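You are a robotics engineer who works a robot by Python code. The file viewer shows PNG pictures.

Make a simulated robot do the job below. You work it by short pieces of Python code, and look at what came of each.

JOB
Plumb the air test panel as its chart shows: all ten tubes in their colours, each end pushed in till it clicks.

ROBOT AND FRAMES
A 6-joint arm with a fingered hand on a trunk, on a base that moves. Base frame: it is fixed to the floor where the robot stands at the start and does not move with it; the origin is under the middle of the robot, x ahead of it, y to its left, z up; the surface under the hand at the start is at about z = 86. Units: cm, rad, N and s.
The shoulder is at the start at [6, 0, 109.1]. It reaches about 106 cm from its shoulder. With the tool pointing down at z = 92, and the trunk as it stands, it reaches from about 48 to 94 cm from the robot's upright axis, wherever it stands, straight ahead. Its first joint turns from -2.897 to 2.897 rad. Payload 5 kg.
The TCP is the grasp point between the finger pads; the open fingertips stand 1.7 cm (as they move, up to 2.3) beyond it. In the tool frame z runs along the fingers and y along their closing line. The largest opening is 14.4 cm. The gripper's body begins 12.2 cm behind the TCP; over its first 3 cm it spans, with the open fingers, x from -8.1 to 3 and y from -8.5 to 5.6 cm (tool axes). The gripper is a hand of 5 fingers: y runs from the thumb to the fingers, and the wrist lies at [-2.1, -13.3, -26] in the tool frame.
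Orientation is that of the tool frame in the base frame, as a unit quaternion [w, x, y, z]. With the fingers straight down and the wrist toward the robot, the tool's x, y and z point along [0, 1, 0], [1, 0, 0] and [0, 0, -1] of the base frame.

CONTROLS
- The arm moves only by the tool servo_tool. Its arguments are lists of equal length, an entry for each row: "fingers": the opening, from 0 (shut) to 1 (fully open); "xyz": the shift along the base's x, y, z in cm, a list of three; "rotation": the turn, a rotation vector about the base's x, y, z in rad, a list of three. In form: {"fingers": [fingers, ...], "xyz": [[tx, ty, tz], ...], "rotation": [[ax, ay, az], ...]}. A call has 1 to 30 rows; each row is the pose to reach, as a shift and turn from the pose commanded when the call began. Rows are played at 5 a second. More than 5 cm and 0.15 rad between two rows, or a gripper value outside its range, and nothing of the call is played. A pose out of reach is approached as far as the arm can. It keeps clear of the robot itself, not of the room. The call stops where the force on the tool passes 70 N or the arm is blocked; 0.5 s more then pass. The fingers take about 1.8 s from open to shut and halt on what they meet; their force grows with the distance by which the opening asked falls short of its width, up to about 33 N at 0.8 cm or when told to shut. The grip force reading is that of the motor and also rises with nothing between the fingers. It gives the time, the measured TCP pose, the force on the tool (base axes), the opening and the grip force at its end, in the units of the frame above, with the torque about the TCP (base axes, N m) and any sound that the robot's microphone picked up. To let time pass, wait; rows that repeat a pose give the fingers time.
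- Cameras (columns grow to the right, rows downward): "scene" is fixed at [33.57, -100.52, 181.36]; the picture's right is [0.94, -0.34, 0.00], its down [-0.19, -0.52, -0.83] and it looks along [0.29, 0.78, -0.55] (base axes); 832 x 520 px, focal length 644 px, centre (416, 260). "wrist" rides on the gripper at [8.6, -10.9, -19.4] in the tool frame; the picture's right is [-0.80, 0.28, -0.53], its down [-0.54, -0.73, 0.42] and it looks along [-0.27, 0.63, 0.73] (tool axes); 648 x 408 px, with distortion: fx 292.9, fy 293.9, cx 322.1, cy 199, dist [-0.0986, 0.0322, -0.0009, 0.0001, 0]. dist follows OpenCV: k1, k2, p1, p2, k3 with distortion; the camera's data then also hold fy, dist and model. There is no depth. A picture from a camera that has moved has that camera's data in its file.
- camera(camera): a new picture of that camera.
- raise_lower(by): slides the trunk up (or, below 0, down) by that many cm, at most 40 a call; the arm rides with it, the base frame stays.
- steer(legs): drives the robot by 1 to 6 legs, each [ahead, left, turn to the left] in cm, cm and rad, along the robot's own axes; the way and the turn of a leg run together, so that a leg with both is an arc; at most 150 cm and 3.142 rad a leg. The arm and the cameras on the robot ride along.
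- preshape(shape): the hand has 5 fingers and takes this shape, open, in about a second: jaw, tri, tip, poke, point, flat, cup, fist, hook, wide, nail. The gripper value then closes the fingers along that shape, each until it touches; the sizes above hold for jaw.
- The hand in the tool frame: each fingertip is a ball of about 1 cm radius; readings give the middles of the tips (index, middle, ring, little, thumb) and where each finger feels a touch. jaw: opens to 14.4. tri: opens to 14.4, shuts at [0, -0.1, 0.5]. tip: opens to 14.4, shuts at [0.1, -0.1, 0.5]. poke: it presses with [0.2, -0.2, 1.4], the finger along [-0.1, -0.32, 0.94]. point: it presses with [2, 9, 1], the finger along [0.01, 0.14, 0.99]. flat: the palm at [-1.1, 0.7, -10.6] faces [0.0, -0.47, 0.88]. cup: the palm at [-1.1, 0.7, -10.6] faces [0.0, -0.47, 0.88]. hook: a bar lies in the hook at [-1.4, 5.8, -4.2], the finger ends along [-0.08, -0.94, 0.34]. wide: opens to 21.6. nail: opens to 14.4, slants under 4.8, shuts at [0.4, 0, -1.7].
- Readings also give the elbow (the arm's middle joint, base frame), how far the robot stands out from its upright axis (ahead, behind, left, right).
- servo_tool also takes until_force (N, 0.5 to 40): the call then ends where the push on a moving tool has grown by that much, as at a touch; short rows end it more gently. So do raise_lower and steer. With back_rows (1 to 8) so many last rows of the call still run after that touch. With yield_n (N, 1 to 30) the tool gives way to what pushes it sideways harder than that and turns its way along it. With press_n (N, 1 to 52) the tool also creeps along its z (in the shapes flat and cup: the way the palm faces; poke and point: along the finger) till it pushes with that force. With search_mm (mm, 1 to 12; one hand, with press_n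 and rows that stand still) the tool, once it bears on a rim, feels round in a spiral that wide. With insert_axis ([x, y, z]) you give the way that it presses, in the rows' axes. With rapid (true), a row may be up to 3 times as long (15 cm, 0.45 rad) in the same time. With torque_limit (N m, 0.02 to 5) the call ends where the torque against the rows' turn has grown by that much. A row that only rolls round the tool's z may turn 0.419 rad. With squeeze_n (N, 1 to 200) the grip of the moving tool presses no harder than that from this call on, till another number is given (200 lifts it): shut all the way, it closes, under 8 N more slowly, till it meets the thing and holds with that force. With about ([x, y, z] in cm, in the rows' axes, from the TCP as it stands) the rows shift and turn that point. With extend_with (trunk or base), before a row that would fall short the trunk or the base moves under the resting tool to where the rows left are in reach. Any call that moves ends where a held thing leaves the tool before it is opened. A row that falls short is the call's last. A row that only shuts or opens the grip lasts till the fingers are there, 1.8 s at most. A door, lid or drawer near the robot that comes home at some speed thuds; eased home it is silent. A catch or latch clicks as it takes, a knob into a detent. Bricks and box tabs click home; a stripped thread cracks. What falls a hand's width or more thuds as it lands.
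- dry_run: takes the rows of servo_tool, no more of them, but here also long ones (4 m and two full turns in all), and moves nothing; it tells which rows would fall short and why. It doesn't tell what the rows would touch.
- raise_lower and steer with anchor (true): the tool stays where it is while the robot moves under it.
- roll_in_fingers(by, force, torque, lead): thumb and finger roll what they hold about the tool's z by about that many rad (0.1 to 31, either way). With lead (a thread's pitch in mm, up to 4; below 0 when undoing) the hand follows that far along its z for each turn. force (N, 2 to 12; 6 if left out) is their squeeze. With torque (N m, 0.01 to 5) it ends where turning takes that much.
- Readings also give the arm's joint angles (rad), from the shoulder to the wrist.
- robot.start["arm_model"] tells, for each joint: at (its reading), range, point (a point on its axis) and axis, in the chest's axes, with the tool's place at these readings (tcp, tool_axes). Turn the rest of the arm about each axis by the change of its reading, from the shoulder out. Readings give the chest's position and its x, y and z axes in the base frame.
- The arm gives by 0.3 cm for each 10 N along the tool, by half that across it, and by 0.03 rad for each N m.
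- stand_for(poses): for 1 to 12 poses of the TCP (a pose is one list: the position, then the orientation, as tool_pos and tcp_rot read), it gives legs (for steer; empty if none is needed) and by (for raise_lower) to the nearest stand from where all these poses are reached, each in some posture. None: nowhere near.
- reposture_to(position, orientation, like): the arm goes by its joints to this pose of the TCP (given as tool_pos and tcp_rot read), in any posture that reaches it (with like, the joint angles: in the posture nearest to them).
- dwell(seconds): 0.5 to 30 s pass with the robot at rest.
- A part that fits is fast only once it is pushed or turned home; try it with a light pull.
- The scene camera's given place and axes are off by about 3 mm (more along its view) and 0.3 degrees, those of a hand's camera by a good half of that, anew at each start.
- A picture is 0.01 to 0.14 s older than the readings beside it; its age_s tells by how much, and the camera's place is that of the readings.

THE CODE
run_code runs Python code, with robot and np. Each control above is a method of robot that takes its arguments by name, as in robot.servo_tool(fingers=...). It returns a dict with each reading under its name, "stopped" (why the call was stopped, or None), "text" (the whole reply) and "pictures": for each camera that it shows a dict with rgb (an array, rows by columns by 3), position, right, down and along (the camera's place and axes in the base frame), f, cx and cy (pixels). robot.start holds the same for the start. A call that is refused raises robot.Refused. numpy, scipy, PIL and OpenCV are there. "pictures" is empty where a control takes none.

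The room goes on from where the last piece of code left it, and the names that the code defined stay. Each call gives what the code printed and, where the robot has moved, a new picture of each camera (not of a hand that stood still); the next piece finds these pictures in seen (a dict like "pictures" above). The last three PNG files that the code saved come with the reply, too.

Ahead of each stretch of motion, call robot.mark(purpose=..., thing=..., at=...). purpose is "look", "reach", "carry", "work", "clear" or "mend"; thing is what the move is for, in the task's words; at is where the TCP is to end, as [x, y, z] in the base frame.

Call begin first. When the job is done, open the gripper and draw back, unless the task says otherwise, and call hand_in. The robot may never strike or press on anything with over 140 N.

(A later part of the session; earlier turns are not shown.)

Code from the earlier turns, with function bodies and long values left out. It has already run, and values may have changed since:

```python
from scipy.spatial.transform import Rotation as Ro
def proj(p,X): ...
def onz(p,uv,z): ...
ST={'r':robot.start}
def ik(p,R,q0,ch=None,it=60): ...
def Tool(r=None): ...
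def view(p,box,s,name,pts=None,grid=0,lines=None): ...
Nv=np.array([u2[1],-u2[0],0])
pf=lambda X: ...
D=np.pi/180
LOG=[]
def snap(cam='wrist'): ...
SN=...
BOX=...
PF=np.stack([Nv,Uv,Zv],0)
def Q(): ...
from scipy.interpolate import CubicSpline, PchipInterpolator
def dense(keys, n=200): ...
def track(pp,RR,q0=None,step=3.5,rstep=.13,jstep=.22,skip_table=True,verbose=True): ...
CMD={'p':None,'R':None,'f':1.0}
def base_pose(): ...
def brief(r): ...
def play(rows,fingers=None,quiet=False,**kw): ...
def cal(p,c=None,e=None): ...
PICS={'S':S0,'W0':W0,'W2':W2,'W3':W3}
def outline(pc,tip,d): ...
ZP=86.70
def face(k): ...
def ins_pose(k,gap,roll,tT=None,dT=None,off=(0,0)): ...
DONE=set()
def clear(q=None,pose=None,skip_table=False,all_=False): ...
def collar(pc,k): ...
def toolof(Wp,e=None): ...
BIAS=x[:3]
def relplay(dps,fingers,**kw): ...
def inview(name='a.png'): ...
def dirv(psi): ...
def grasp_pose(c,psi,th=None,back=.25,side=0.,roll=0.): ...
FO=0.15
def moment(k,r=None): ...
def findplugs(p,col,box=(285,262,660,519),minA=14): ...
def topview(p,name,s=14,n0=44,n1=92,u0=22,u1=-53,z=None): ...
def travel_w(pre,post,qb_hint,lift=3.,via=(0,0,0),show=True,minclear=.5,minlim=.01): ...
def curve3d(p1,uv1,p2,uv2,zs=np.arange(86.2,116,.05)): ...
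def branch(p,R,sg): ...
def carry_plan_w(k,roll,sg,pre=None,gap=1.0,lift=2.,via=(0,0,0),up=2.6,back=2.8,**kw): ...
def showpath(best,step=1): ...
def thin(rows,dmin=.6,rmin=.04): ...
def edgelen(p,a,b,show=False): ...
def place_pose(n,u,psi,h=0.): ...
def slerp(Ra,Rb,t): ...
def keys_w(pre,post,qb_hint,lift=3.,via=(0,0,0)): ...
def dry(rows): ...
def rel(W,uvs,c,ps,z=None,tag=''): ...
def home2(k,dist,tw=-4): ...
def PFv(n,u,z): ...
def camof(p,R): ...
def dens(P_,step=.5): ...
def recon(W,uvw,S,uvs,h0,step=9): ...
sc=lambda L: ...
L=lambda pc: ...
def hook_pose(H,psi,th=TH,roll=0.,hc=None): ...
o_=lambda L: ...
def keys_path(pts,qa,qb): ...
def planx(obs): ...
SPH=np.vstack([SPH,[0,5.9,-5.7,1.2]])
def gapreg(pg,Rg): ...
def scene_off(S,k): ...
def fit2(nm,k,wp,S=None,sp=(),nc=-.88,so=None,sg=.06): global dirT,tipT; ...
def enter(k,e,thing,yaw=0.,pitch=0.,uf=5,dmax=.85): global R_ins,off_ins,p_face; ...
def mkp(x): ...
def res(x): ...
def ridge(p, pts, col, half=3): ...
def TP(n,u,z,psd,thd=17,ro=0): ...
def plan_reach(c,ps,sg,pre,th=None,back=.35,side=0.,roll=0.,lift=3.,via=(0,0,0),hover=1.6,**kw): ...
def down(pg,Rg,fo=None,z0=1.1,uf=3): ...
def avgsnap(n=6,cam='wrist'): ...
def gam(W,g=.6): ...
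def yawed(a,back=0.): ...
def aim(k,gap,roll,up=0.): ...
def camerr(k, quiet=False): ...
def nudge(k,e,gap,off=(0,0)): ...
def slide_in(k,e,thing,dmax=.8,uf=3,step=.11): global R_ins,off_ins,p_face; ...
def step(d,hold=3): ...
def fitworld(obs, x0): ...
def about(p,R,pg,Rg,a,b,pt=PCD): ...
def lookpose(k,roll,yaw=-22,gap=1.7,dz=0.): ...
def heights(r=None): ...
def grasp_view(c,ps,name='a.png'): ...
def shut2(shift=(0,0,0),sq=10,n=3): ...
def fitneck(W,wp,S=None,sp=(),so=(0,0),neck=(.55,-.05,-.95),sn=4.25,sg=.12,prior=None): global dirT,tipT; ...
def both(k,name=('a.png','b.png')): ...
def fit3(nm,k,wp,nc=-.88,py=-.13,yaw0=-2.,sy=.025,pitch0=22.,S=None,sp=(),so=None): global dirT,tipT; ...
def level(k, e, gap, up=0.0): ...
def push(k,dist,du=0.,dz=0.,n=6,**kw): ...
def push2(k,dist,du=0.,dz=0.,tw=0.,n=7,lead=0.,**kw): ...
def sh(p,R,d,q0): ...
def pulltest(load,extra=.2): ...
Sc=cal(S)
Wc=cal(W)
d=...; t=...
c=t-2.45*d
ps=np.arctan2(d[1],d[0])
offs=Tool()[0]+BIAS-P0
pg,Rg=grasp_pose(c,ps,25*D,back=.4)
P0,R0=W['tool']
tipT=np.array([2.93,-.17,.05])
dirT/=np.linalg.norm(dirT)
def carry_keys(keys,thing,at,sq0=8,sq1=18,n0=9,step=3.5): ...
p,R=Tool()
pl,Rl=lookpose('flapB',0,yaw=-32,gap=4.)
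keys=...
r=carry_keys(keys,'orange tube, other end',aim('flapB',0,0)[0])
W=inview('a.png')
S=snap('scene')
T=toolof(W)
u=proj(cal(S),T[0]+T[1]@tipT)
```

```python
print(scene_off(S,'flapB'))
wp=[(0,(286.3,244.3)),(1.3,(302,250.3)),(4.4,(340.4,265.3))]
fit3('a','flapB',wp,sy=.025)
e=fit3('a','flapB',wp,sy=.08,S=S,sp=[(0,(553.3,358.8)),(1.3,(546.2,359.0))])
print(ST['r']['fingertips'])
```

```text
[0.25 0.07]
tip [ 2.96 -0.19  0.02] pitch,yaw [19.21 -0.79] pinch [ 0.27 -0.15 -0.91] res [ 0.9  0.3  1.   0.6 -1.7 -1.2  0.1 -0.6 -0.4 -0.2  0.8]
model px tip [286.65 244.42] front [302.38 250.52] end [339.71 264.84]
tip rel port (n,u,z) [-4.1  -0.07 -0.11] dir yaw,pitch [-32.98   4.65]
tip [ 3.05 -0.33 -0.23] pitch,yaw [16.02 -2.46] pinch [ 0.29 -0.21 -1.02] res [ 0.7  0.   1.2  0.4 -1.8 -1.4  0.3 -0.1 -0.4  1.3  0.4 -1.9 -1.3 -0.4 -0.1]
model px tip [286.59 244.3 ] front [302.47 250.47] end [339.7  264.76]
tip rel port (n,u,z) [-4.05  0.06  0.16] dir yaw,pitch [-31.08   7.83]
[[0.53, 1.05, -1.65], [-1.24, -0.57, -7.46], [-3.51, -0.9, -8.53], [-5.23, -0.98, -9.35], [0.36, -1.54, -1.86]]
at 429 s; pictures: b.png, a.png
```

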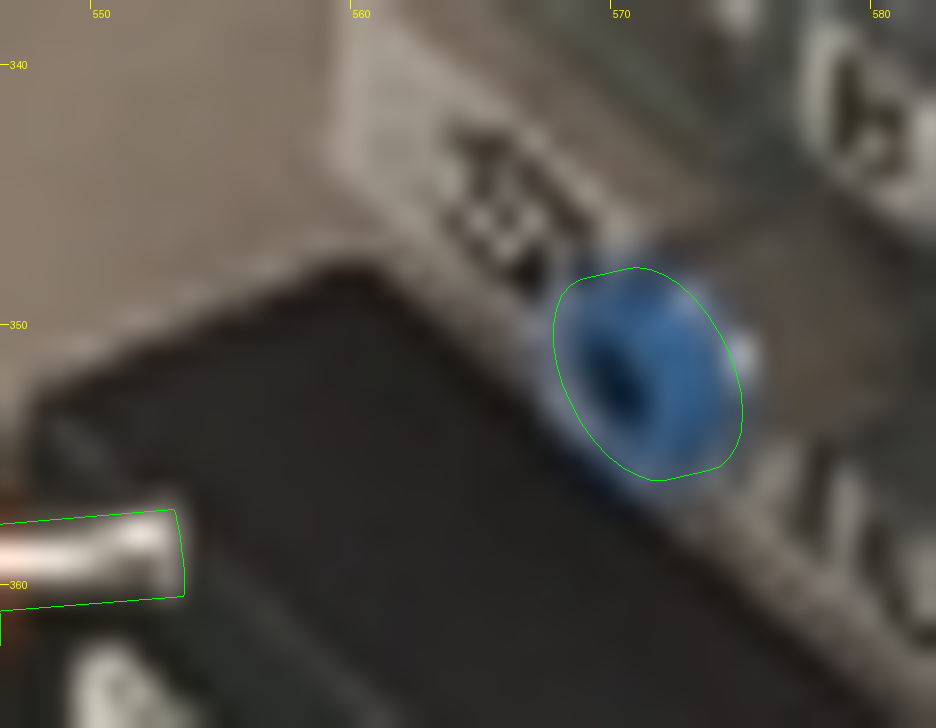

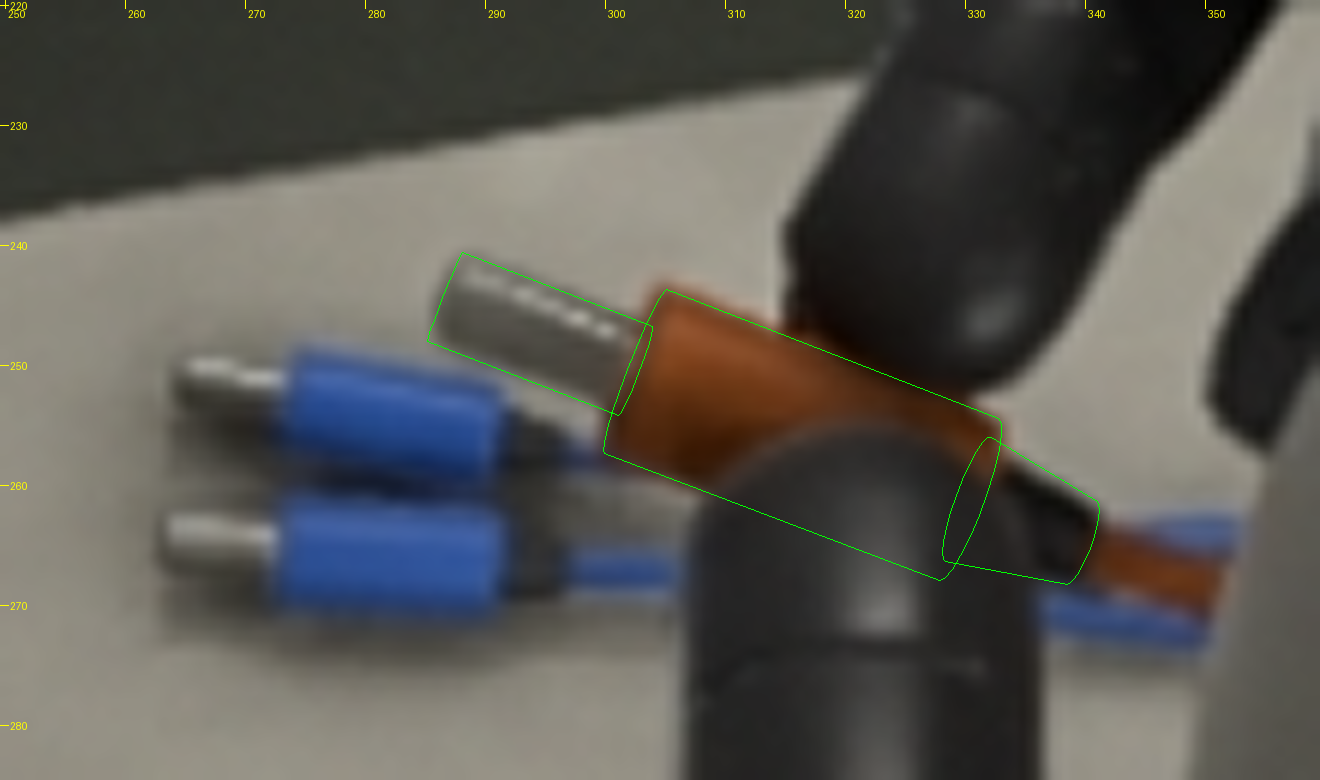

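```python
e=fit3('a','flapB',wp,sy=.08,S=S,sp=[(0,(553.3,358.8)),(1.3,(546.2,359.0))],py=-.22,nc=-.98)
def approach(k,roll,gap=.3,thing='tube end',go=True):
    p,R=base_pose();pe,Re=aim(k,gap,roll);qf=ik(*aim(k,-1.7,roll),Q())[0];print('at full depth',qf.round(2),clear(qf,skip_table=True,all_=True))
    t0=p+R@tipT;t1=pe+Re@tipT;g0=(t1-t0)@Nv;rv=Ro.from_matrix(Re@R.T).as_rotvec();keys=[]
    for a,b in ((0,0),(.4,.3),(.8,.62),(1,.86),(1,1)):
        Ri=Ro.from_rotvec(rv*a).as_matrix()@R;lat=(t1-t0)-g0*Nv;keys.append((t0+b*g0*Nv+a*lat-Ri@tipT,Ri))
    rows,info=track(*dense(keys),step=1.2,rstep=.11)
    if go:
        assert info['ok'] and info['lim']>0 and info['clear'][0]>.3
        r=play(rows+[rows[-1]],0.0);return camerr(k)
e,W=approach('flapB',0)
```

```text
tip [ 3.05 -0.33 -0.22] pitch,yaw [17.56 -1.53] pinch [ 0.34 -0.25 -1.08] res [ 0.4 -0.   1.   0.5 -1.3 -0.8  0.4  0.  -0.3  0.6  0.3 -0.8 -1.1 -0.3  0.1]
model px tip [286.48 244.3 ] front [302.38 250.51] end [339.89 264.98]
tip rel port (n,u,z) [-4.04  0.05  0.15] dir yaw,pitch [-32.13   6.3 ]
at full depth [ 0.22  0.8   0.    1.16 -0.98  0.93  1.49] [(2.0, 'pushB:palm1'), (2.2, 'parts:thb3'), (2.5, 'panel:cam'), (3.2, 'flapB:idx2')]
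{'ok': True, 'n': 8, 'lim': 0.99, 'minj6': 0.87, 'clear': (3.9, 'pushA:thb3'), 'qend': array([ 0.23,  0.74,  0.  ,  1.26, -0.99,  0.89,  1.53])}
t=431.4 pos=[87.41, -27.33, 101.28] F=[0.5, 0.1, -0.4] T=[0.0, 0.02, 0.01] w=0.39 g=5.4 q=[0.232, 0.745, 0.0, 1.265, -0.998, 0.885, 1.541] stop=None | touch: [[0.38, 0.26, -1.14], -, -, -, [0.25, -0.75, -1.31]] | joints allow a turn about the tool's z of: [0.698, -0.698]
tip rel port [-0.33  0.02 -0.02] yaw,pitch [ 0.1 -0. ] collar px [-1.   0.4] 1.09 reading [-0.31 -0.01 -0.08]
at 431 s; pictures: scene, wrist, b.png, a.png
```

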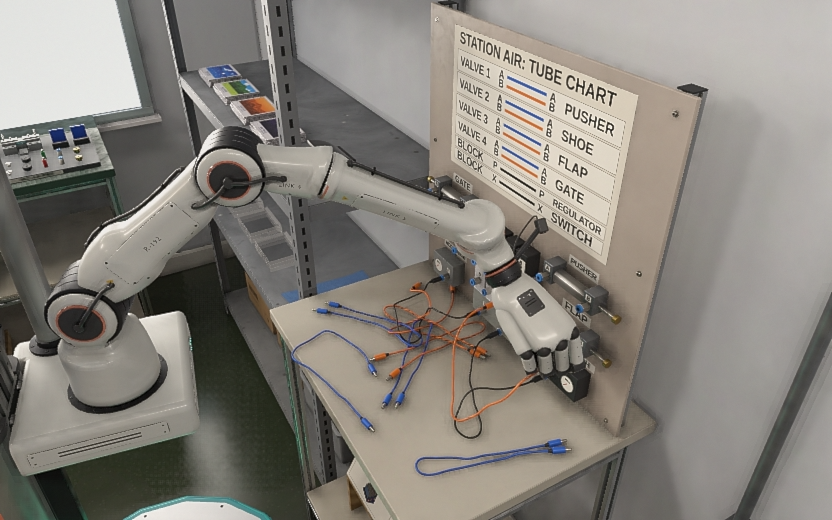

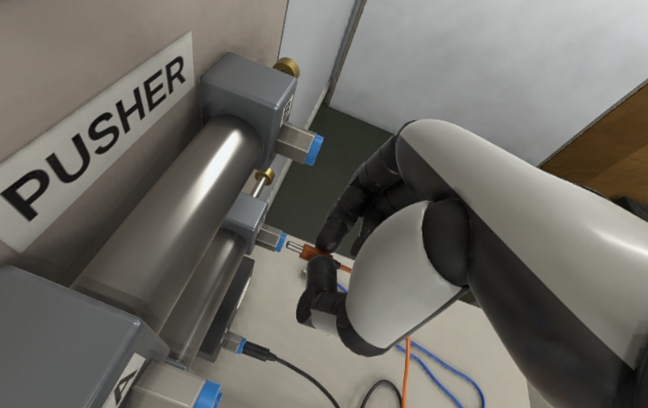

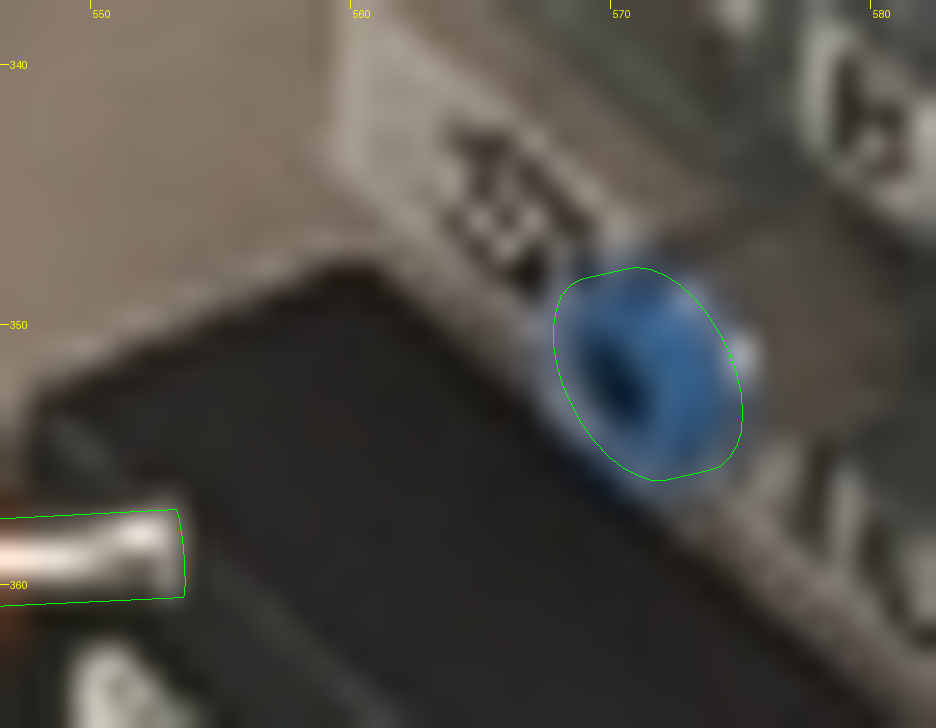

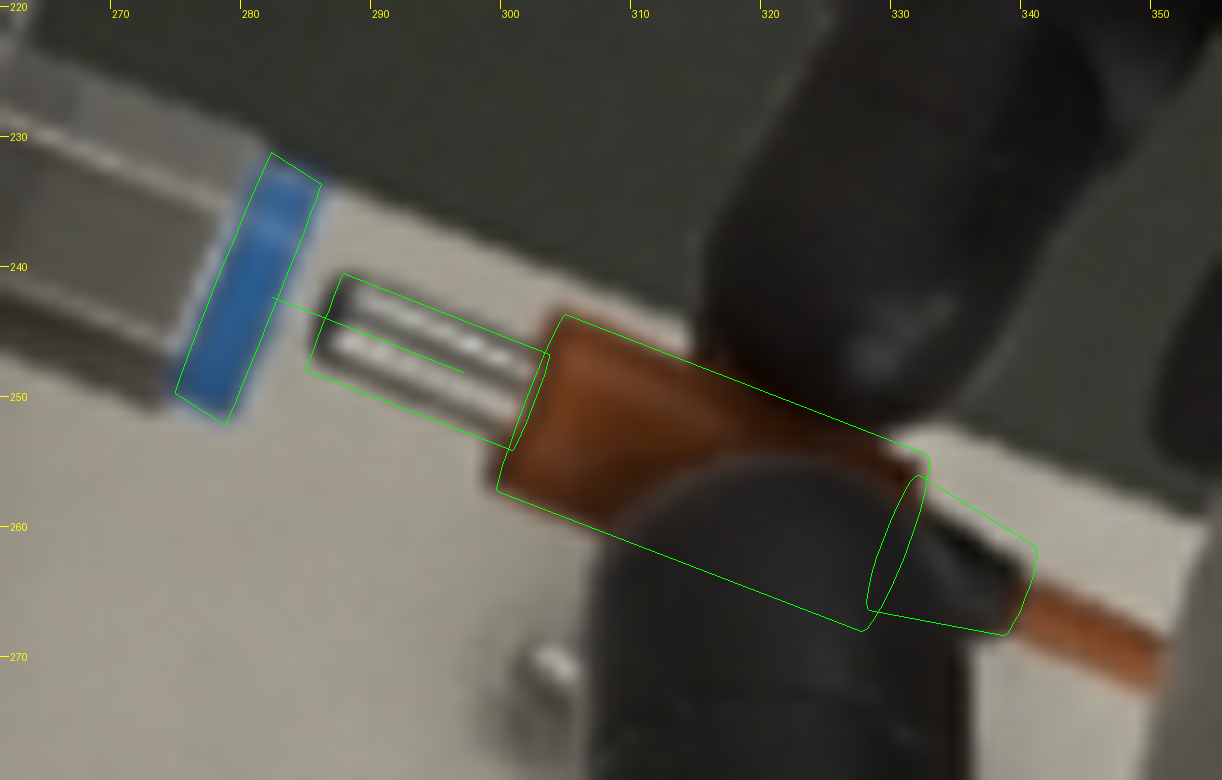

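```python
r,dep=slide_in('flapB',np.array([-.33,.02,0.]),'orange tube end into FLAP B',dmax=.85,uf=4,step=.13)
e,W=camerr('flapB')
```

```text
depth [0.39 0.01 0.06] F [-1.6  1.3  0.5] w 0.21 g 15.2 stop stopped in row 8:  of 9 heard None [[0.14, 0.41, -0.86], None, None, None, [0.34, -0.85, -0.91]]
tip rel port [0.41 0.07 0.11] yaw,pitch [0. 0.] collar px [ 1.2 -0.1] 1.17 reading [ 0.4  -0.01 -0.02]
at 434 s; pictures: scene, wrist, a.png
```

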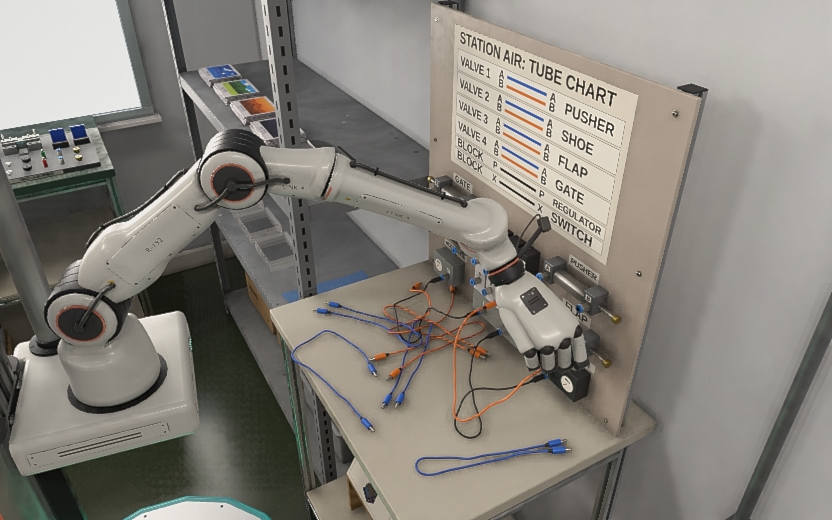

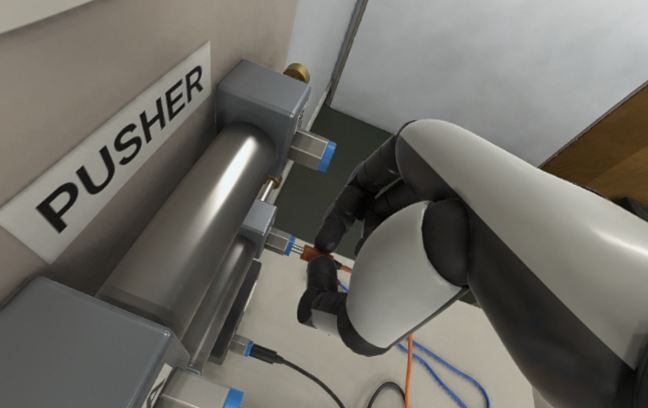

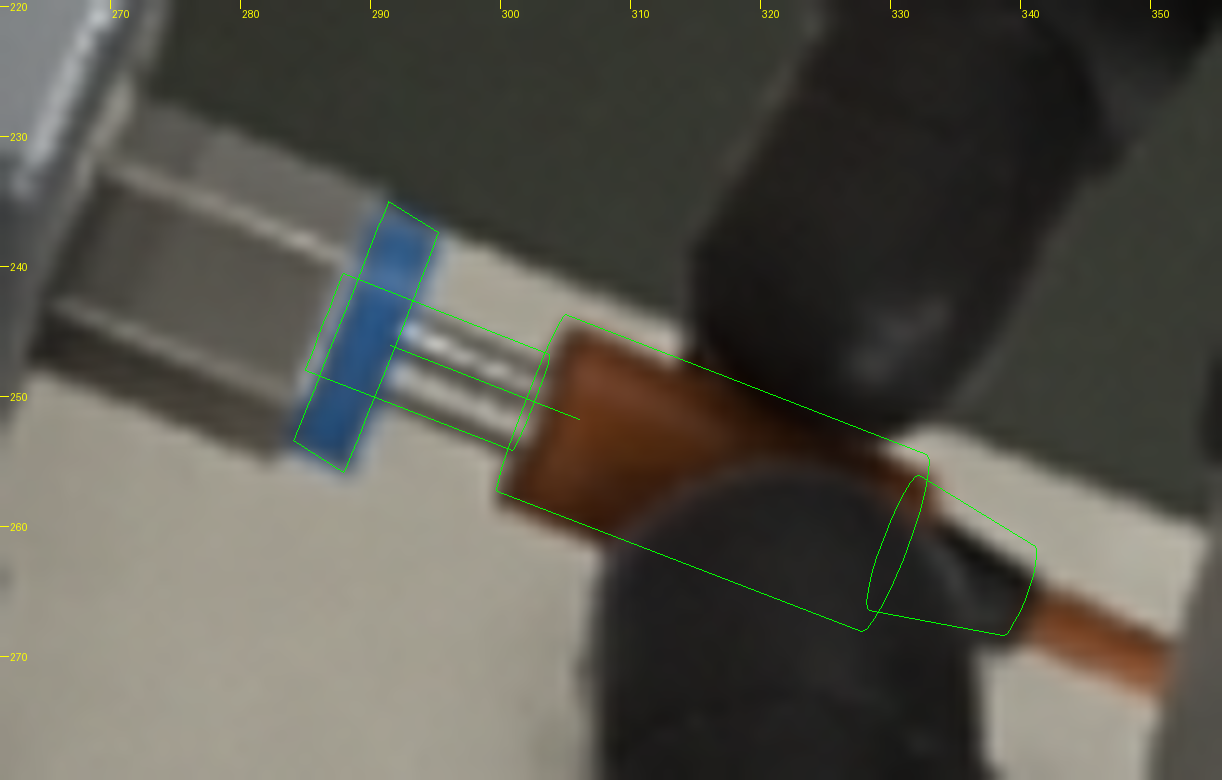

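```python
r,F=push('flapB',.9,du=.04,dz=.04)
e,W=camerr('flapB')
```

```text
t=435.5 pos=[88.75, -27.1, 101.38] F=[-13.2, -0.8, 2.0] T=[0.02, -0.13, 0.03] w=0.25 g=18.1 q=[0.223, 0.785, 0.0, 1.196, -0.988, 0.918, 1.513] stop=None | touch: [[0.12, 0.31, -0.97], -, -, -, [0.22, -0.76, -1.07]] | joints allow a turn about the tool's z of: [0.524, -0.698]
hand depth [1.03 0.03 0.1 ] F [-13.2   1.4   2. ] HEARD None
tip rel port [0.97 0.   0.07] yaw,pitch [-0.2  0.1] collar px [ 0.4 -0. ] 1.05 reading [ 1.04 -0.02  0.03]
at 436 s; pictures: scene, wrist, a.png
```

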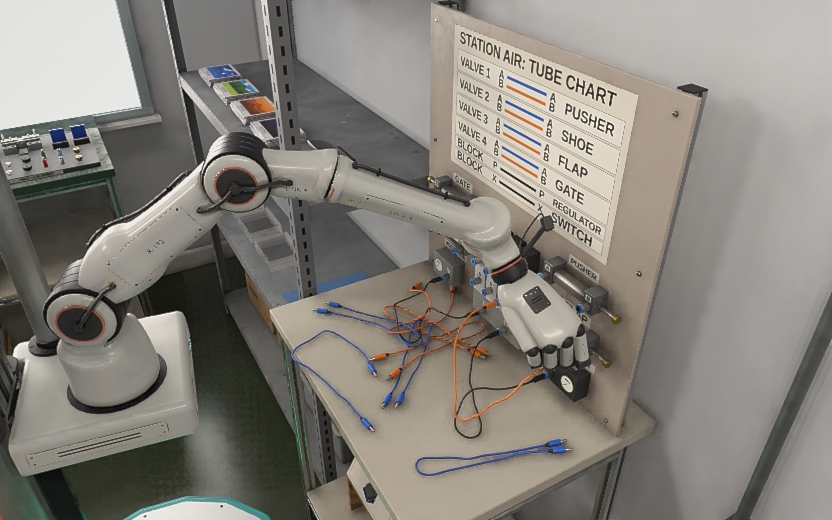

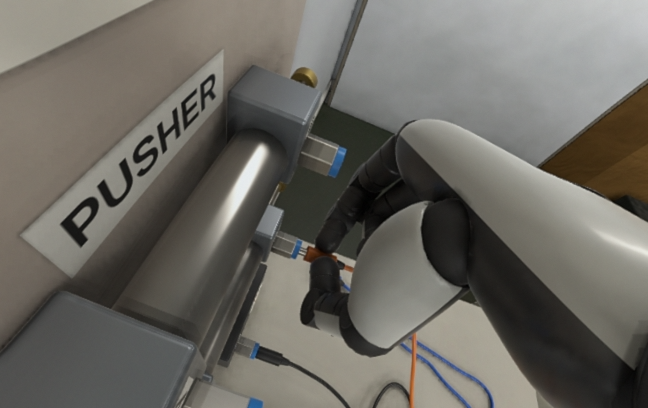

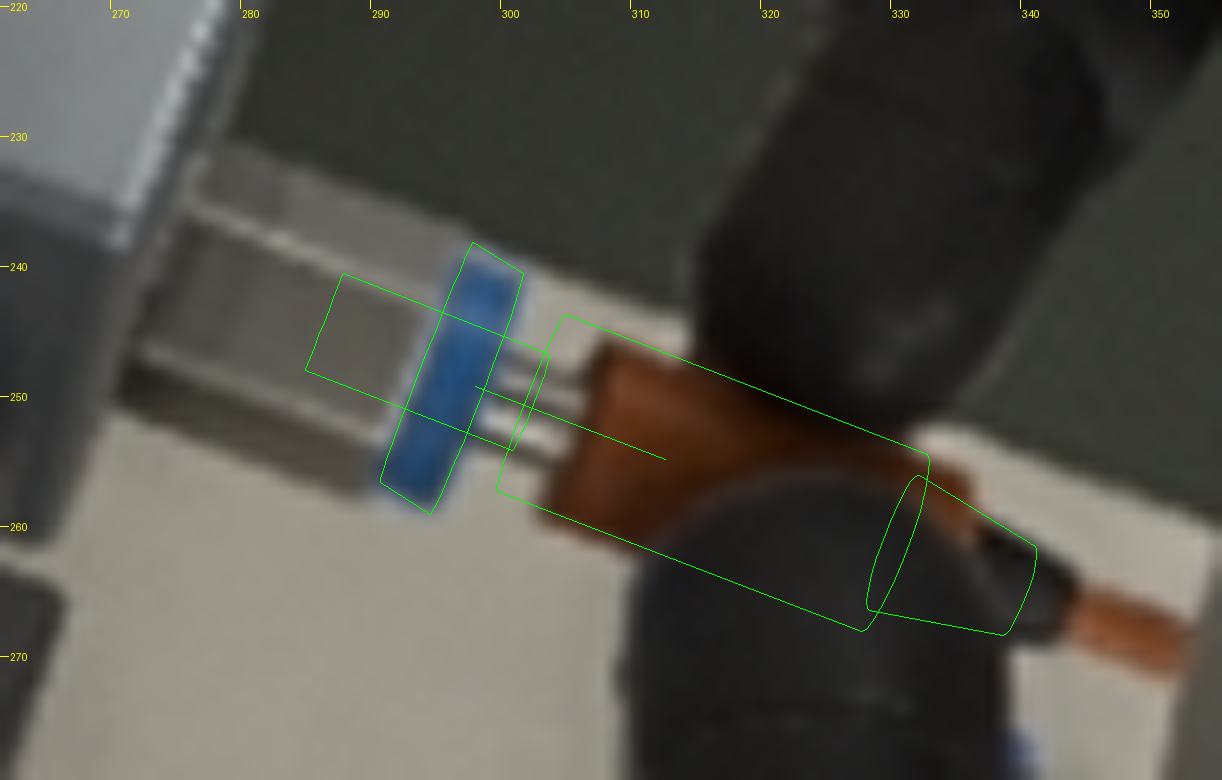

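```python
r,F=push2('flapB',1.25,du=.05,dz=.06,tw=-3,lead=.35,squeeze_n=200)
e,W=camerr('flapB')
```

```text
t=437.5 pos=[89.56, -26.85, 101.38] F=[-24.3, 0.3, 3.2] T=[0.05, -0.24, 0.05] w=0.15 g=32.7 q=[0.208, 0.831, 0.0, 1.117, -1.009, 1.0, 1.524] stop=None | touch: [[0.11, 0.32, -0.89], -, -, -, [0.05, -0.7, -0.93]] | joints allow a turn about the tool's z of: [0.524, -0.698] | heard: snap
hand depth [1.87 0.14 0.1 ] F [-23.9   4.3   3.2] HEARD snap
tip rel port [ 1.83 -0.22  0.29] yaw,pitch [-3.3  0.1] collar px [0. 0.] 0.79 reading [ 1.89 -0.06  0.04]
at 438 s; pictures: scene, wrist, a.png
```

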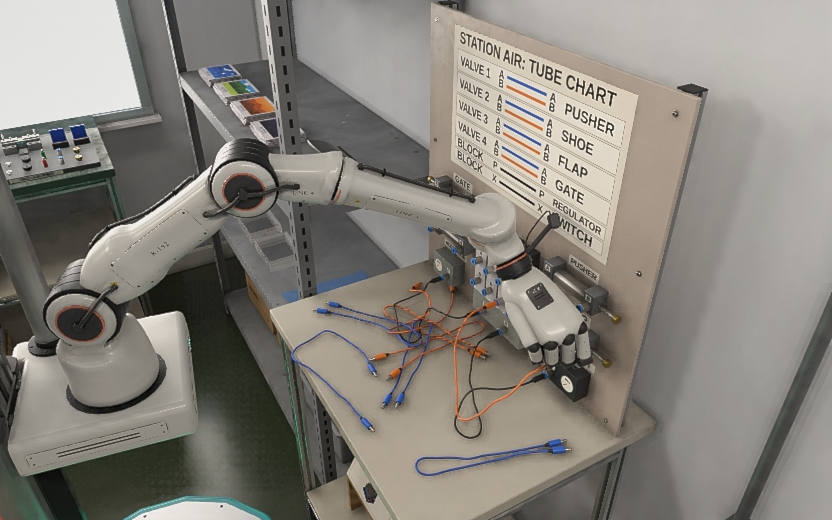

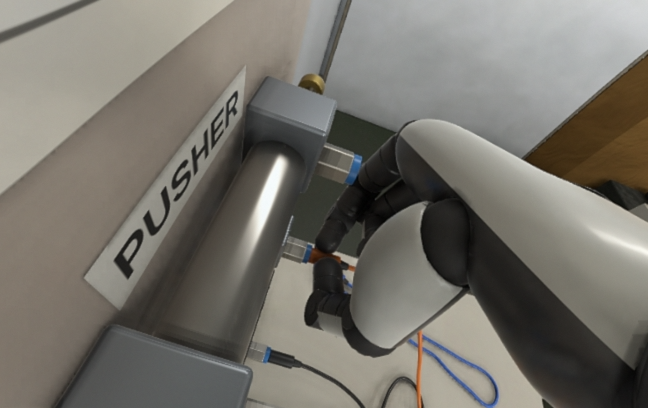

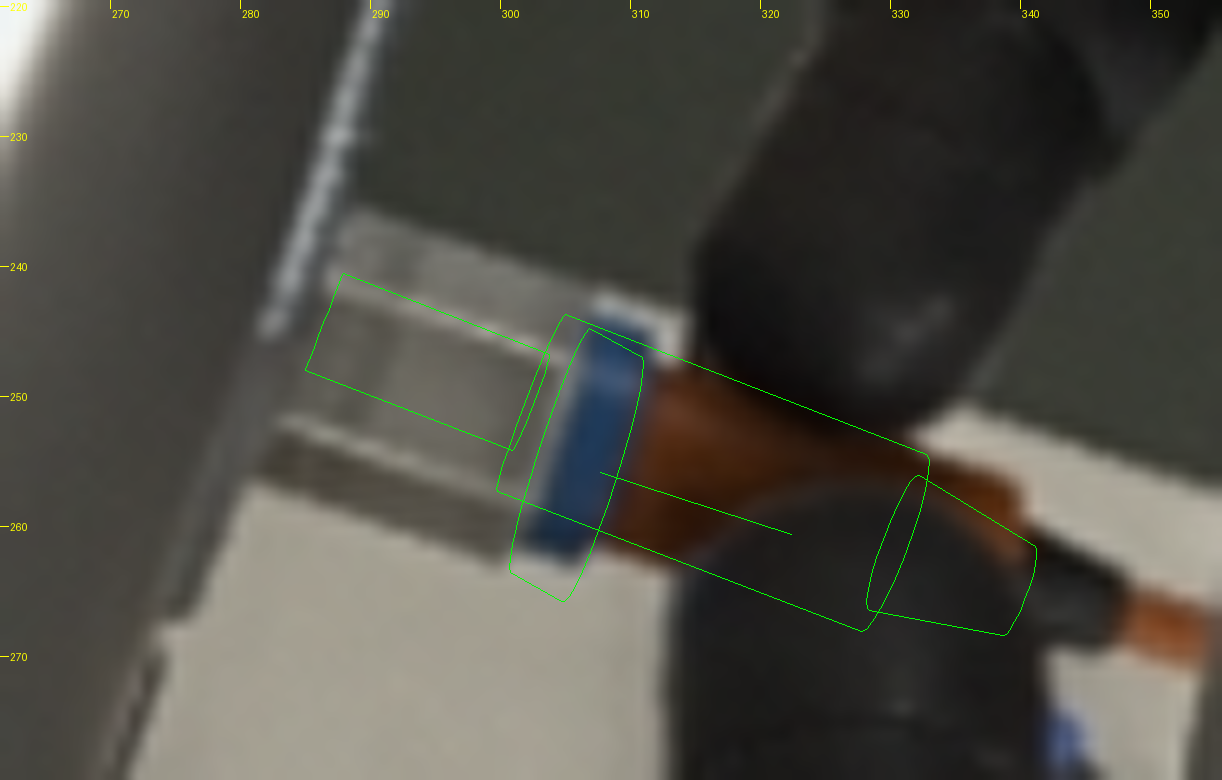

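```python
DONE.add('flapB')
S=avgsnap() if False else snap('scene');PICS['s1']=S
view(S,(305,265,505,420),7,'s.png',None,10)
topview(S,'t.png',s=26,n0=54,n1=92,u0=18,u1=-26)
cands=[p for k,p in LOG[-40:] if k=='wrist'];print([(i,pf(np.array(p['position'])).round(0)) for i,p in enumerate(cands)])
```

```text
[(0, array([ 67., -21., 154.])), (1, array([ 55., -24., 164.])), (2, array([ 55., -24., 164.])), (3, array([ 58.,  -3., 138.])), (4, array([ 75., -11., 108.])), (5, array([ 74., -10., 109.])), (6, array([ 77., -12., 107.])), (7, array([ 77., -12., 106.])), (8, array([ 82.,  -9., 119.])), (9, array([ 82.,  -9., 119.])), (10, array([ 84.,  -9., 119.])), (11, array([ 84.,  -8., 119.])), (12, array([ 85.,  -8., 119.])), (13, array([ 86.,  -9., 120.])), (14, array([ 86.,  -8., 119.])), (15, array([ 75., -22., 123.])), (16, array([ 63., -43., 109.])), (17, array([ 63., -43., 107.])), (18, array([ 63., -43., 107.])), (19, array([ 85., -31., 122.])), (20, array([ 85., -30., 122.])), (21, array([ 85., -30., 123.])), (22, array([ 86., -30., 123.])), (23, array([ 87., -31., 123.]))]
at 438 s; pictures: s.png, t.png
```

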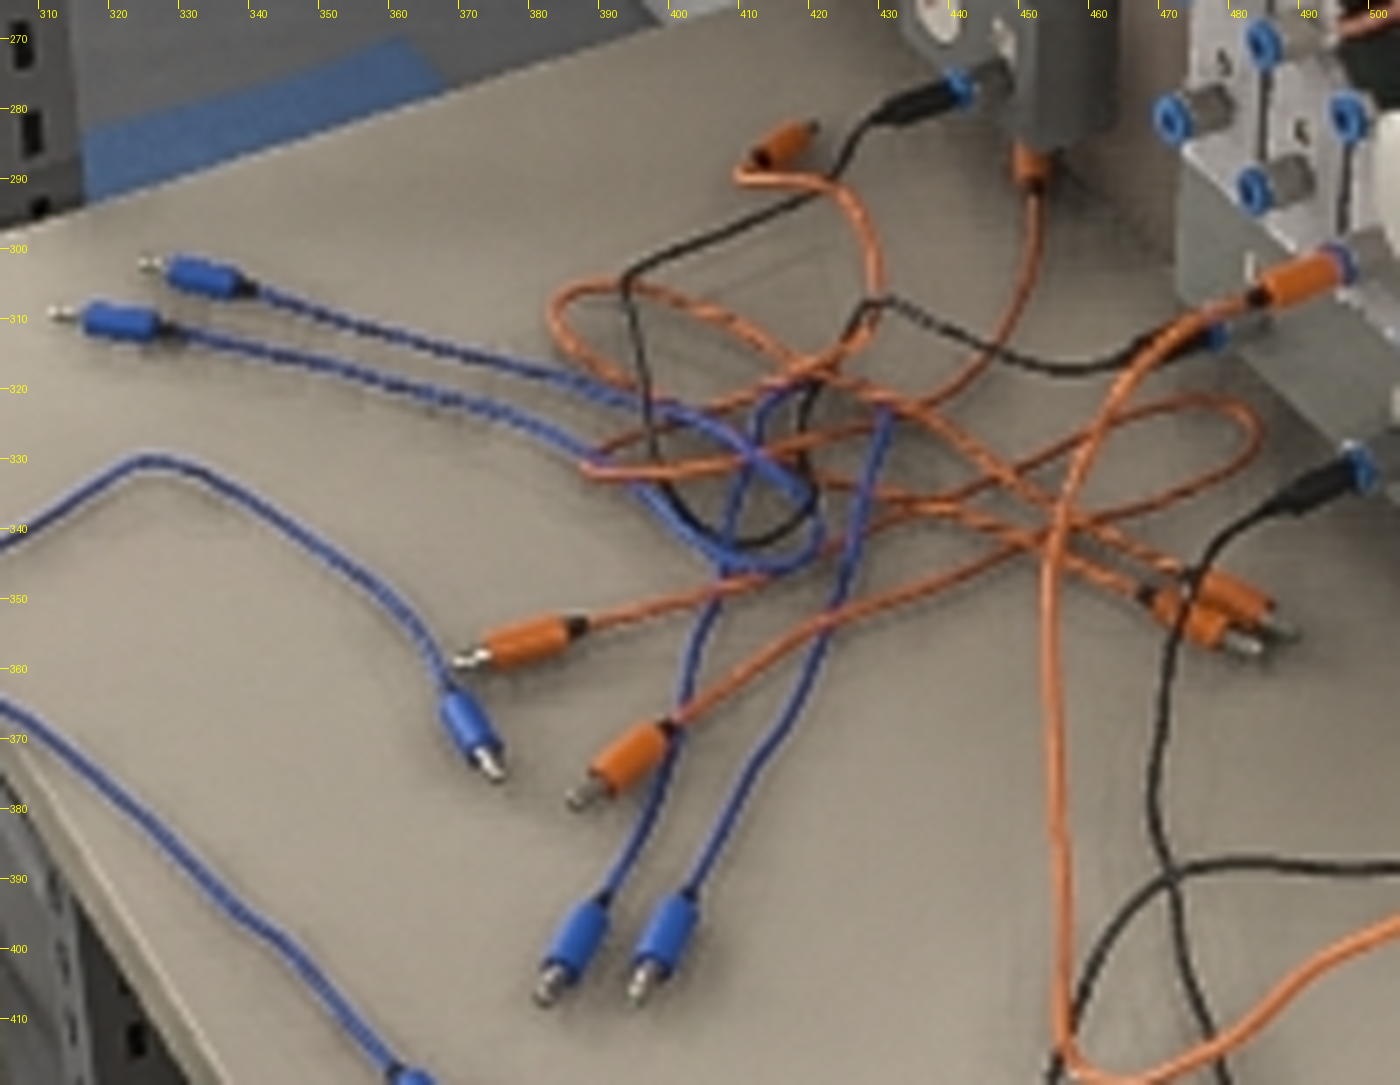

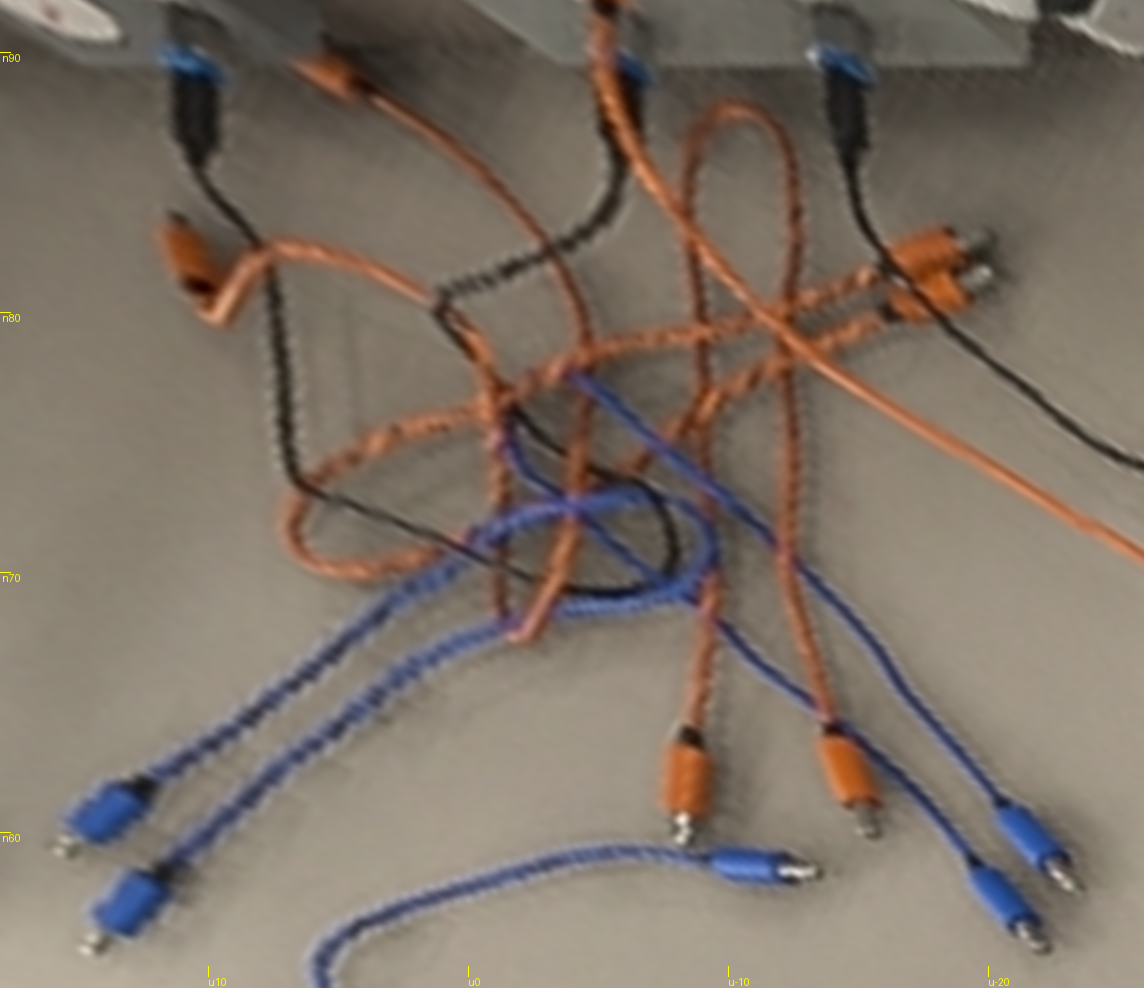

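```python
W3=cands[3];view(W3,(0,240,300,408),4.6,'a.png',None,20)
allw=[(i,p) for i,(k,p) in enumerate(LOG) if k=='wrist']
X0=PFv(76,3,88)
for i,p in allw[-70:]:
    pc=cal(p);z=(X0-pc['position'])@pc['along'];u=proj(pc,X0)
    if z>5 and 10<u[0]<640 and 10<u[1]<400: print(i,pf(np.array(p['position'])).round(0),u.round(0),round(z))
```

```text
132 [ 56. -31. 108.] [307.  60.] 40
133 [ 56. -31. 108.] [307.  60.] 40
134 [ 57. -32. 107.] [345.  68.] 40
136 [ 57. -32. 107.] [345.  68.] 40
137 [ 57. -32. 107.] [346.  62.] 40
138 [ 57. -32. 107.] [346.  62.] 39
191 [ 55. -20. 106.] [188.  33.] 28
192 [ 55. -20. 106.] [188.  33.] 28
193 [ 55. -20. 106.] [192.  36.] 28
194 [ 55. -20. 111.] [190.  75.] 32
at 438 s; pictures: a.png
```

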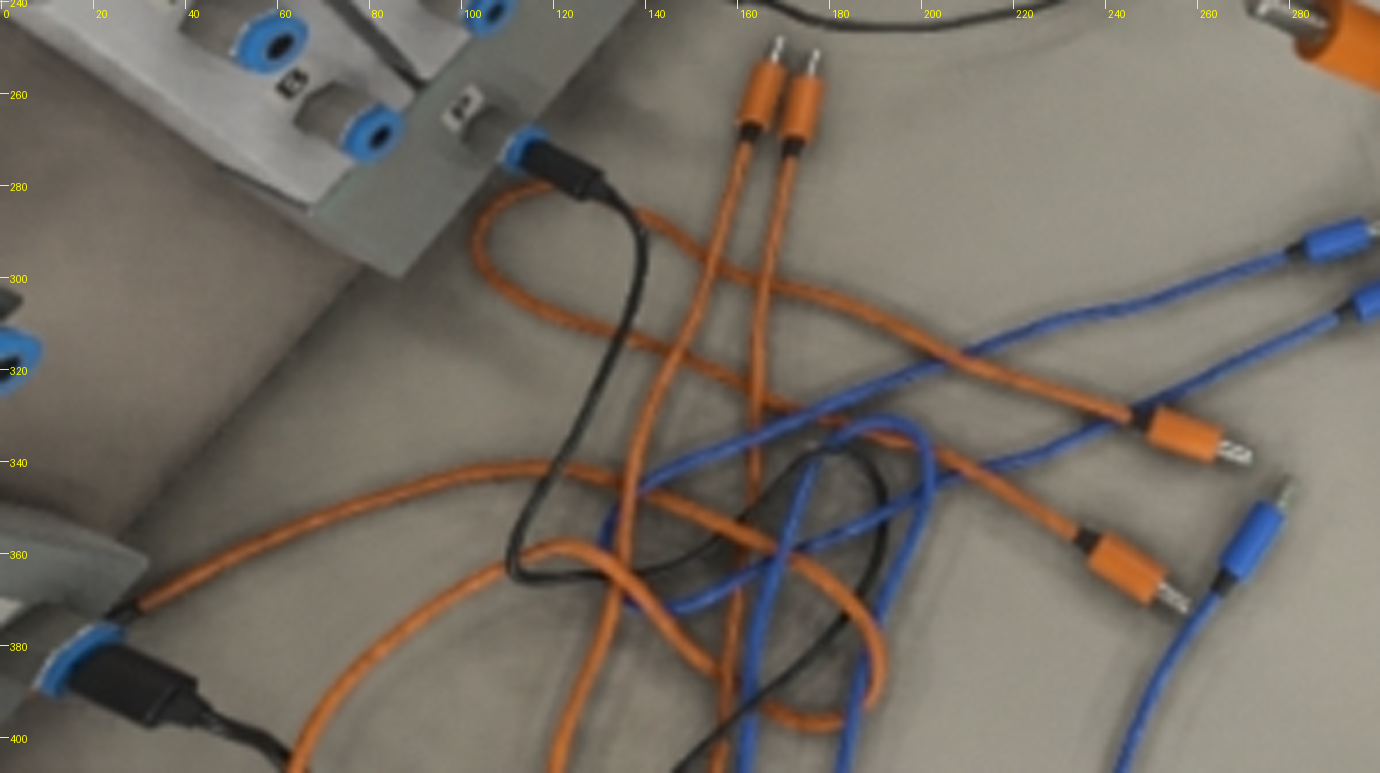

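```python
print(list(zip(SN,SPH.round(1).tolist())));print(BOX)
tipT0=np.array([3.0,-.22,-.05]);dirT0=np.array([np.cos(18*D),-.02,np.sin(18*D)]);dirT0/=np.linalg.norm(dirT0)
rem=['2B','1B','4B','shoeB','gateB','pushB','1A','2A','3A','4A','shoeA','gateA','flapA','pushA']
def bestroll(k,done,rolls=range(-25,50,5)):
    global DONE
    D0=DONE;DONE=set(done);o=[]
    for ro in rolls:
        p,R=ins_pose(k,-1.85,ro*D,tipT0,dirT0);o.append((clear(pose=(p,R),skip_table=True),ro))
    DONE=D0;return max(o,key=lambda x:x[0][0])
for k in rem:
    b=bestroll(k,DONE);s=f'{k}: now {b} |'
    for j in rem:
        if j==k: continue
        bb=bestroll(k,DONE|{j})
        if bb[0][0]<b[0][0]-.15: s+=f' +{j}:{bb[0][0]}@{bb[1]}'
    print(s)
```

```text
[('idx', [0.2, 1.6, -1.6, 1.0]), ('thb', [0.2, -1.6, -1.9, 1.0]), ('idx2', [0.3, 3.8, -3.2, 1.1]), ('kn1', [1.0, 4.5, -8.0, 2.0]), ('kn2', [-3.0, 4.0, -8.0, 2.2]), ('kn4', [-6.5, 3.5, -10.0, 1.8]), ('lit', [-6.3, 3.1, -5.7, 1.1]), ('mid', [-1.4, 2.5, -4.2, 1.1]), ('thb2', [-0.2, -4.9, -2.7, 1.2]), ('thb3', [1.0, -6.0, -9.0, 2.5]), ('palm1', [0.0, -2.0, -13.0, 3.4]), ('palm2', [-5.0, -2.0, -13.0, 3.2]), ('carp', [-2.0, -7.0, -18.0, 4.5]), ('wrist', [-2.1, -13.3, -26.0, 5.8]), ('cam', [8.8, -11.2, -19.8, 1.6]), ('pip', [0.3, 6.2, -5.5, 1.3])]
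{'table': ((46.7, -51.5, 80), (100.8, 20, 85.53)), 'panel': ((90.5, -51, 85), (95, 20, 156)), 'parts': ((86.8, -46.5, 88), (92, 15.5, 116)), 'board': ((56.5, 22.85, 104), (101, 120, 108.6)), 'post': ((56.3, 22.85, 0), (60.3, 27, 200)), 'board2': ((56.5, 22.85, 150), (101, 120, 160)), 'lockout': ((-10, -80, 0), (44, -51, 105.5))}
2B: now ((0.6, '3B:idx2'), 0) | +1B:0.1@5 +1A:-0.1@5 +3A:-0.5@45
1B: now ((0.7, '2A:kn1'), 0) | +2A:-0.0@25
4B: now ((1.0, 'flapA:kn1'), 45) | +3A:0.7@15 +flapA:-0.1@45
shoeB: now ((2.1, 'parts:thb'), -10) | +gateB:0.8@-15
gateB: now ((2.1, 'parts:thb'), -25) |
pushB: now ((2.1, 'parts:thb3'), -25) |
1A: now ((1.1, 'gateA:thb3'), -20) | +gateA:0.7@15
2A: now ((0.9, '3A:idx2'), 5) | +1A:0.7@15 +3A:0.7@-20
3A: now ((0.9, '4A:idx2'), 5) | +2A:0.7@15 +4A:0.7@-20
4A: now ((1.9, 'flapA:pip'), 25) | +3A:1.7@25 +flapA:1.6@20 +pushA:1.7@25
shoeA: now ((1.9, 'parts:thb3'), -10) | +gateA:0.8@-15
gateA: now ((2.1, 'parts:thb3'), -25) |
flapA: now ((1.8, '4A:thb2'), 0) | +4A:1.6@10 +pushA:0.9@-15
pushA: now ((2.1, 'parts:thb3'), -25) |
at 438 s; pictures: none, as the robot has not moved
```

```python
def poly(pts,n=300):
    pts=np.array(pts,float);s=np.r_[0,np.cumsum(np.linalg.norm(np.diff(pts,axis=0),axis=1))];return PchipInterpolator(s,pts)(np.linspace(0,s[-1],n))
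def match(Pa,pa,Pb,pb,zs=np.arange(86.2,96,.05)):
    cb=poly(pb);out=[]
    for uv in pa:
        X=np.array([onz(Pa,uv,z) for z in zs]);U=proj(Pb,X);dd=np.linalg.norm(U[:,None]-cb[None],axis=2).min(1);i=dd.argmin()
        w=zs[dd<dd[i]+1.];print(uv,pf(X[i]).round(1),'err %.1f'%dd[i],'range %.1f..%.1f'%(w.min(),w.max()));out.append(X[i])
    return out
Sc=cal(PICS['s1']);Wc=cal(W3)
print('O12 arch');match(Wc,[(65,405),(72,394),(80,384),(90,375),(100,368),(111,362),(120,358.5),(131,362),(142,372),(152,383)],Sc,[(413,287),(409.5,289.5),(415,290),(422,290.3),(427,296),(429.5,304),(428,311),(423,316),(414,320),(402,324),(392,328),(388,331)])
print('K right');match(Wc,[(139,295),(134,315),(124,335),(115,352),(111,363),(120,365),(140,364),(155,357),(168,345),(180,337),(190,345),(192,358),(185,373),(170,388),(150,405)],Sc,[(466,315.5),(457,317.5),(447,315.5),(437,311),(431,307.5),(427,309),(422,317),(419,324),(419,331),(420,337),(414,342),(408,342.5),(401,338),(397,330),(395,315),(393.5,305),(400,301),(421,291)])
print('O56 upper');match(Wc,[(162,272),(157,292),(150,312),(141,328),(137,345),(135,360),(131,375),(125,392),(121,405)],Sc,[(473,346),(460,340),(447,331),(435,323),(422,317.5),(410,311),(398,306),(390,306),(384,309)])
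```

```text
O12 arch
(65, 405) [79.8  4.4 89.7] err 0.1 range 89.3..90.1
(72, 394) [79.7  3.2 90.3] err 0.1 range 86.2..90.9
(80, 384) [79.6  2.  90.3] err 0.0 range 86.8..91.7
(90, 375) [79.9  0.9 88.9] err 0.0 range 87.7..92.9
(100, 368) [77.3 -0.5 93.7] err 0.1 range 88.0..94.0
(111, 362) [76.1 -1.6 94.8] err 0.1 range 88.2..95.1
(120, 358.5) [77.9 -2.2 88.6] err 0.0 range 88.2..95.9
(131, 362) [76.6 -2.3 87.8] err 0.1 range 87.4..88.1
(142, 372) [74.6 -1.8 87. ] err 0.2 range 86.7..87.4
(152, 383) [72.7 -1.2 86.5] err 0.1 range 86.2..86.8
K right
(139, 295) [ 80.  -10.2  91.3] err 0.1 range 91.0..91.7
(134, 315) [79.  -7.6 90.7] err 0.0 range 90.2..91.1
(124, 335) [78.9 -4.9 89.8] err 0.1 range 89.3..90.4
(115, 352) [78.7 -2.6 89.5] err 0.1 range 88.9..89.9
(111, 363) [78.6 -1.2 88.5] err 0.2 range 88.1..94.7
(120, 365) [77.5 -1.5 88.2] err 0.1 range 87.8..94.8
(140, 364) [72.8 -2.7 95.1] err 0.1 range 86.6..95.4
(155, 357) [74.3 -4.2 86.8] err 0.1 range 86.2..95.9
(168, 345) [73.1 -6.2 88.2] err 0.1 range 87.4..89.0
(180, 337) [72.3 -7.9 87.6] err 0.1 range 86.8..89.0
(190, 345) [70.7 -7.6 86.2] err 0.2 range 86.2..86.5
(192, 358) [67.3 -5.6 95.9] err 0.7 range 86.2..95.9
(185, 373) [68.4 -3.9 90.1] err 0.0 range 86.2..91.7
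(170, 388) [69.6 -1.6 88.5] err 0.0 range 86.7..90.3
(150, 405) [70.6  0.9 89.4] err 0.1 range 87.0..91.3
O56 upper
(162, 272) [ 81.3 -15.8  86.6] err 0.0 range 86.3..87.0
(157, 292) [ 79.9 -12.5  86.6] err 0.1 range 86.2..87.2
(150, 312) [78.7 -9.3 87.3] err 0.0 range 86.7..87.9
(141, 328) [78.6 -6.8 86.8] err 0.1 range 86.2..87.4
(137, 345) [77.4 -4.5 87.3] err 0.1 range 86.8..87.7
(135, 360) [76.4 -2.8 87.4] err 0.1 range 86.9..87.9
(131, 375) [75.6 -1.  87.5] err 0.1 range 86.9..88.0
(125, 392) [75.1  1.  87.3] err 0.0 range 86.8..87.8
(121, 405) [74.5  2.4 87.4] err 0.0 range 86.8..87.9
at 438 s; pictures: none, as the robot has not moved
```

```python
def pulltest(load,extra=.15):
    b=max(load,0)*.049+extra;CMD['p']=None
    robot.mark(purpose='work',thing='light pull on tube end',at=(Tool()[0]-.1*Nv).tolist())
    r=relplay([-b*.4*Nv,-b*.75*Nv,-b*.95*Nv,-b*Nv],0.0);F=PF@r['ft_force'];print('pull F',F.round(1),r.get('heard'));return F
def leave(keys,thing,fo=FO,purpose='reach',at=None,rows=None):
    p,R=Tool();p=p+.08*Nv
    if rows is None:
        ks=[(p,R),(p-1.3*R[:,2]-.4*Nv,R),(p-2.8*R[:,2]-2.5*Nv,R)]+keys
        rows,info=track(*dense(ks));assert info['ok'] and info['lim']>0 and info['clear'][0]>.3,info
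    robot.mark(purpose='clear',thing='tube end',at=(p-2.8*R[:,2]-2.5*Nv).tolist());CMD['p']=None
    r=play([(p,R)]*3+rows[:3],[.03,.1,FO]+[FO]*3,quiet=True)
    if r['stopped']: print(brief(r));return r
    robot.mark(purpose=purpose,thing=thing,at=(rows[-1][0] if at is None else at).tolist())
    return play(rows[3:],list(np.linspace(FO,fo,len(rows)-3)))
F=pulltest(24)
r=leave([TP(72,-36,108,8,18),TP(66,-20,105,5,18),TP(66.5,-7,98,0,18),TP(68,-3.5,93,0,18)],'orange tube in the cluster',fo=.10,at=TP(69.5,-3.3,87.2,0,18)[0])
W=snap();PICS['c1']=W;view(W,(200,180,420,408),5.5,'a.png',None,10);S=snap('scene');u=proj(cal(S),face('flapB'));view(S,(u[0]-40,u[1]-25,u[0]+30,u[1]+30),12,'b.png',None,10,outline(cal(S),face('flapB')+1.3*Nv,Nv))
```

```text
t=438.4 pos=[89.22, -26.73, 101.5] F=[4.6, 1.0, 1.8] T=[0.02, 0.03, 0.03] w=0.12 g=32.6 q=[0.209, 0.806, 0.0, 1.157, -1.014, 0.979, 1.541] stop=None | touch: [[0.23, 0.29, -1.04], -, -, -, [0.07, -0.67, -0.94]] | joints allow a turn about the tool's z of: [0.524, -0.698]
pull F [4.7 0.2 1.8] None
{'ok': True, 'n': 18, 'lim': 0.52, 'minj6': 0.83, 'clear': (1.2, 'flapB:idx'), 'qend': array([-0.43,  0.52,  0.  ,  1.93, -1.22,  1.14,  2.44])}
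t=445.8 pos=[67.27, 7.28, 91.82] F=[0.5, 0.2, 0.1] T=[0.0, 0.0, 0.05] w=1.49 g=0.0 q=[-0.429, 0.51, 0.0, 1.939, -1.218, 1.134, 2.44] stop=None | joints allow a turn about the tool's z of: [1.92, -1.396]
at 446 s; pictures: scene, wrist, a.png, b.png
```

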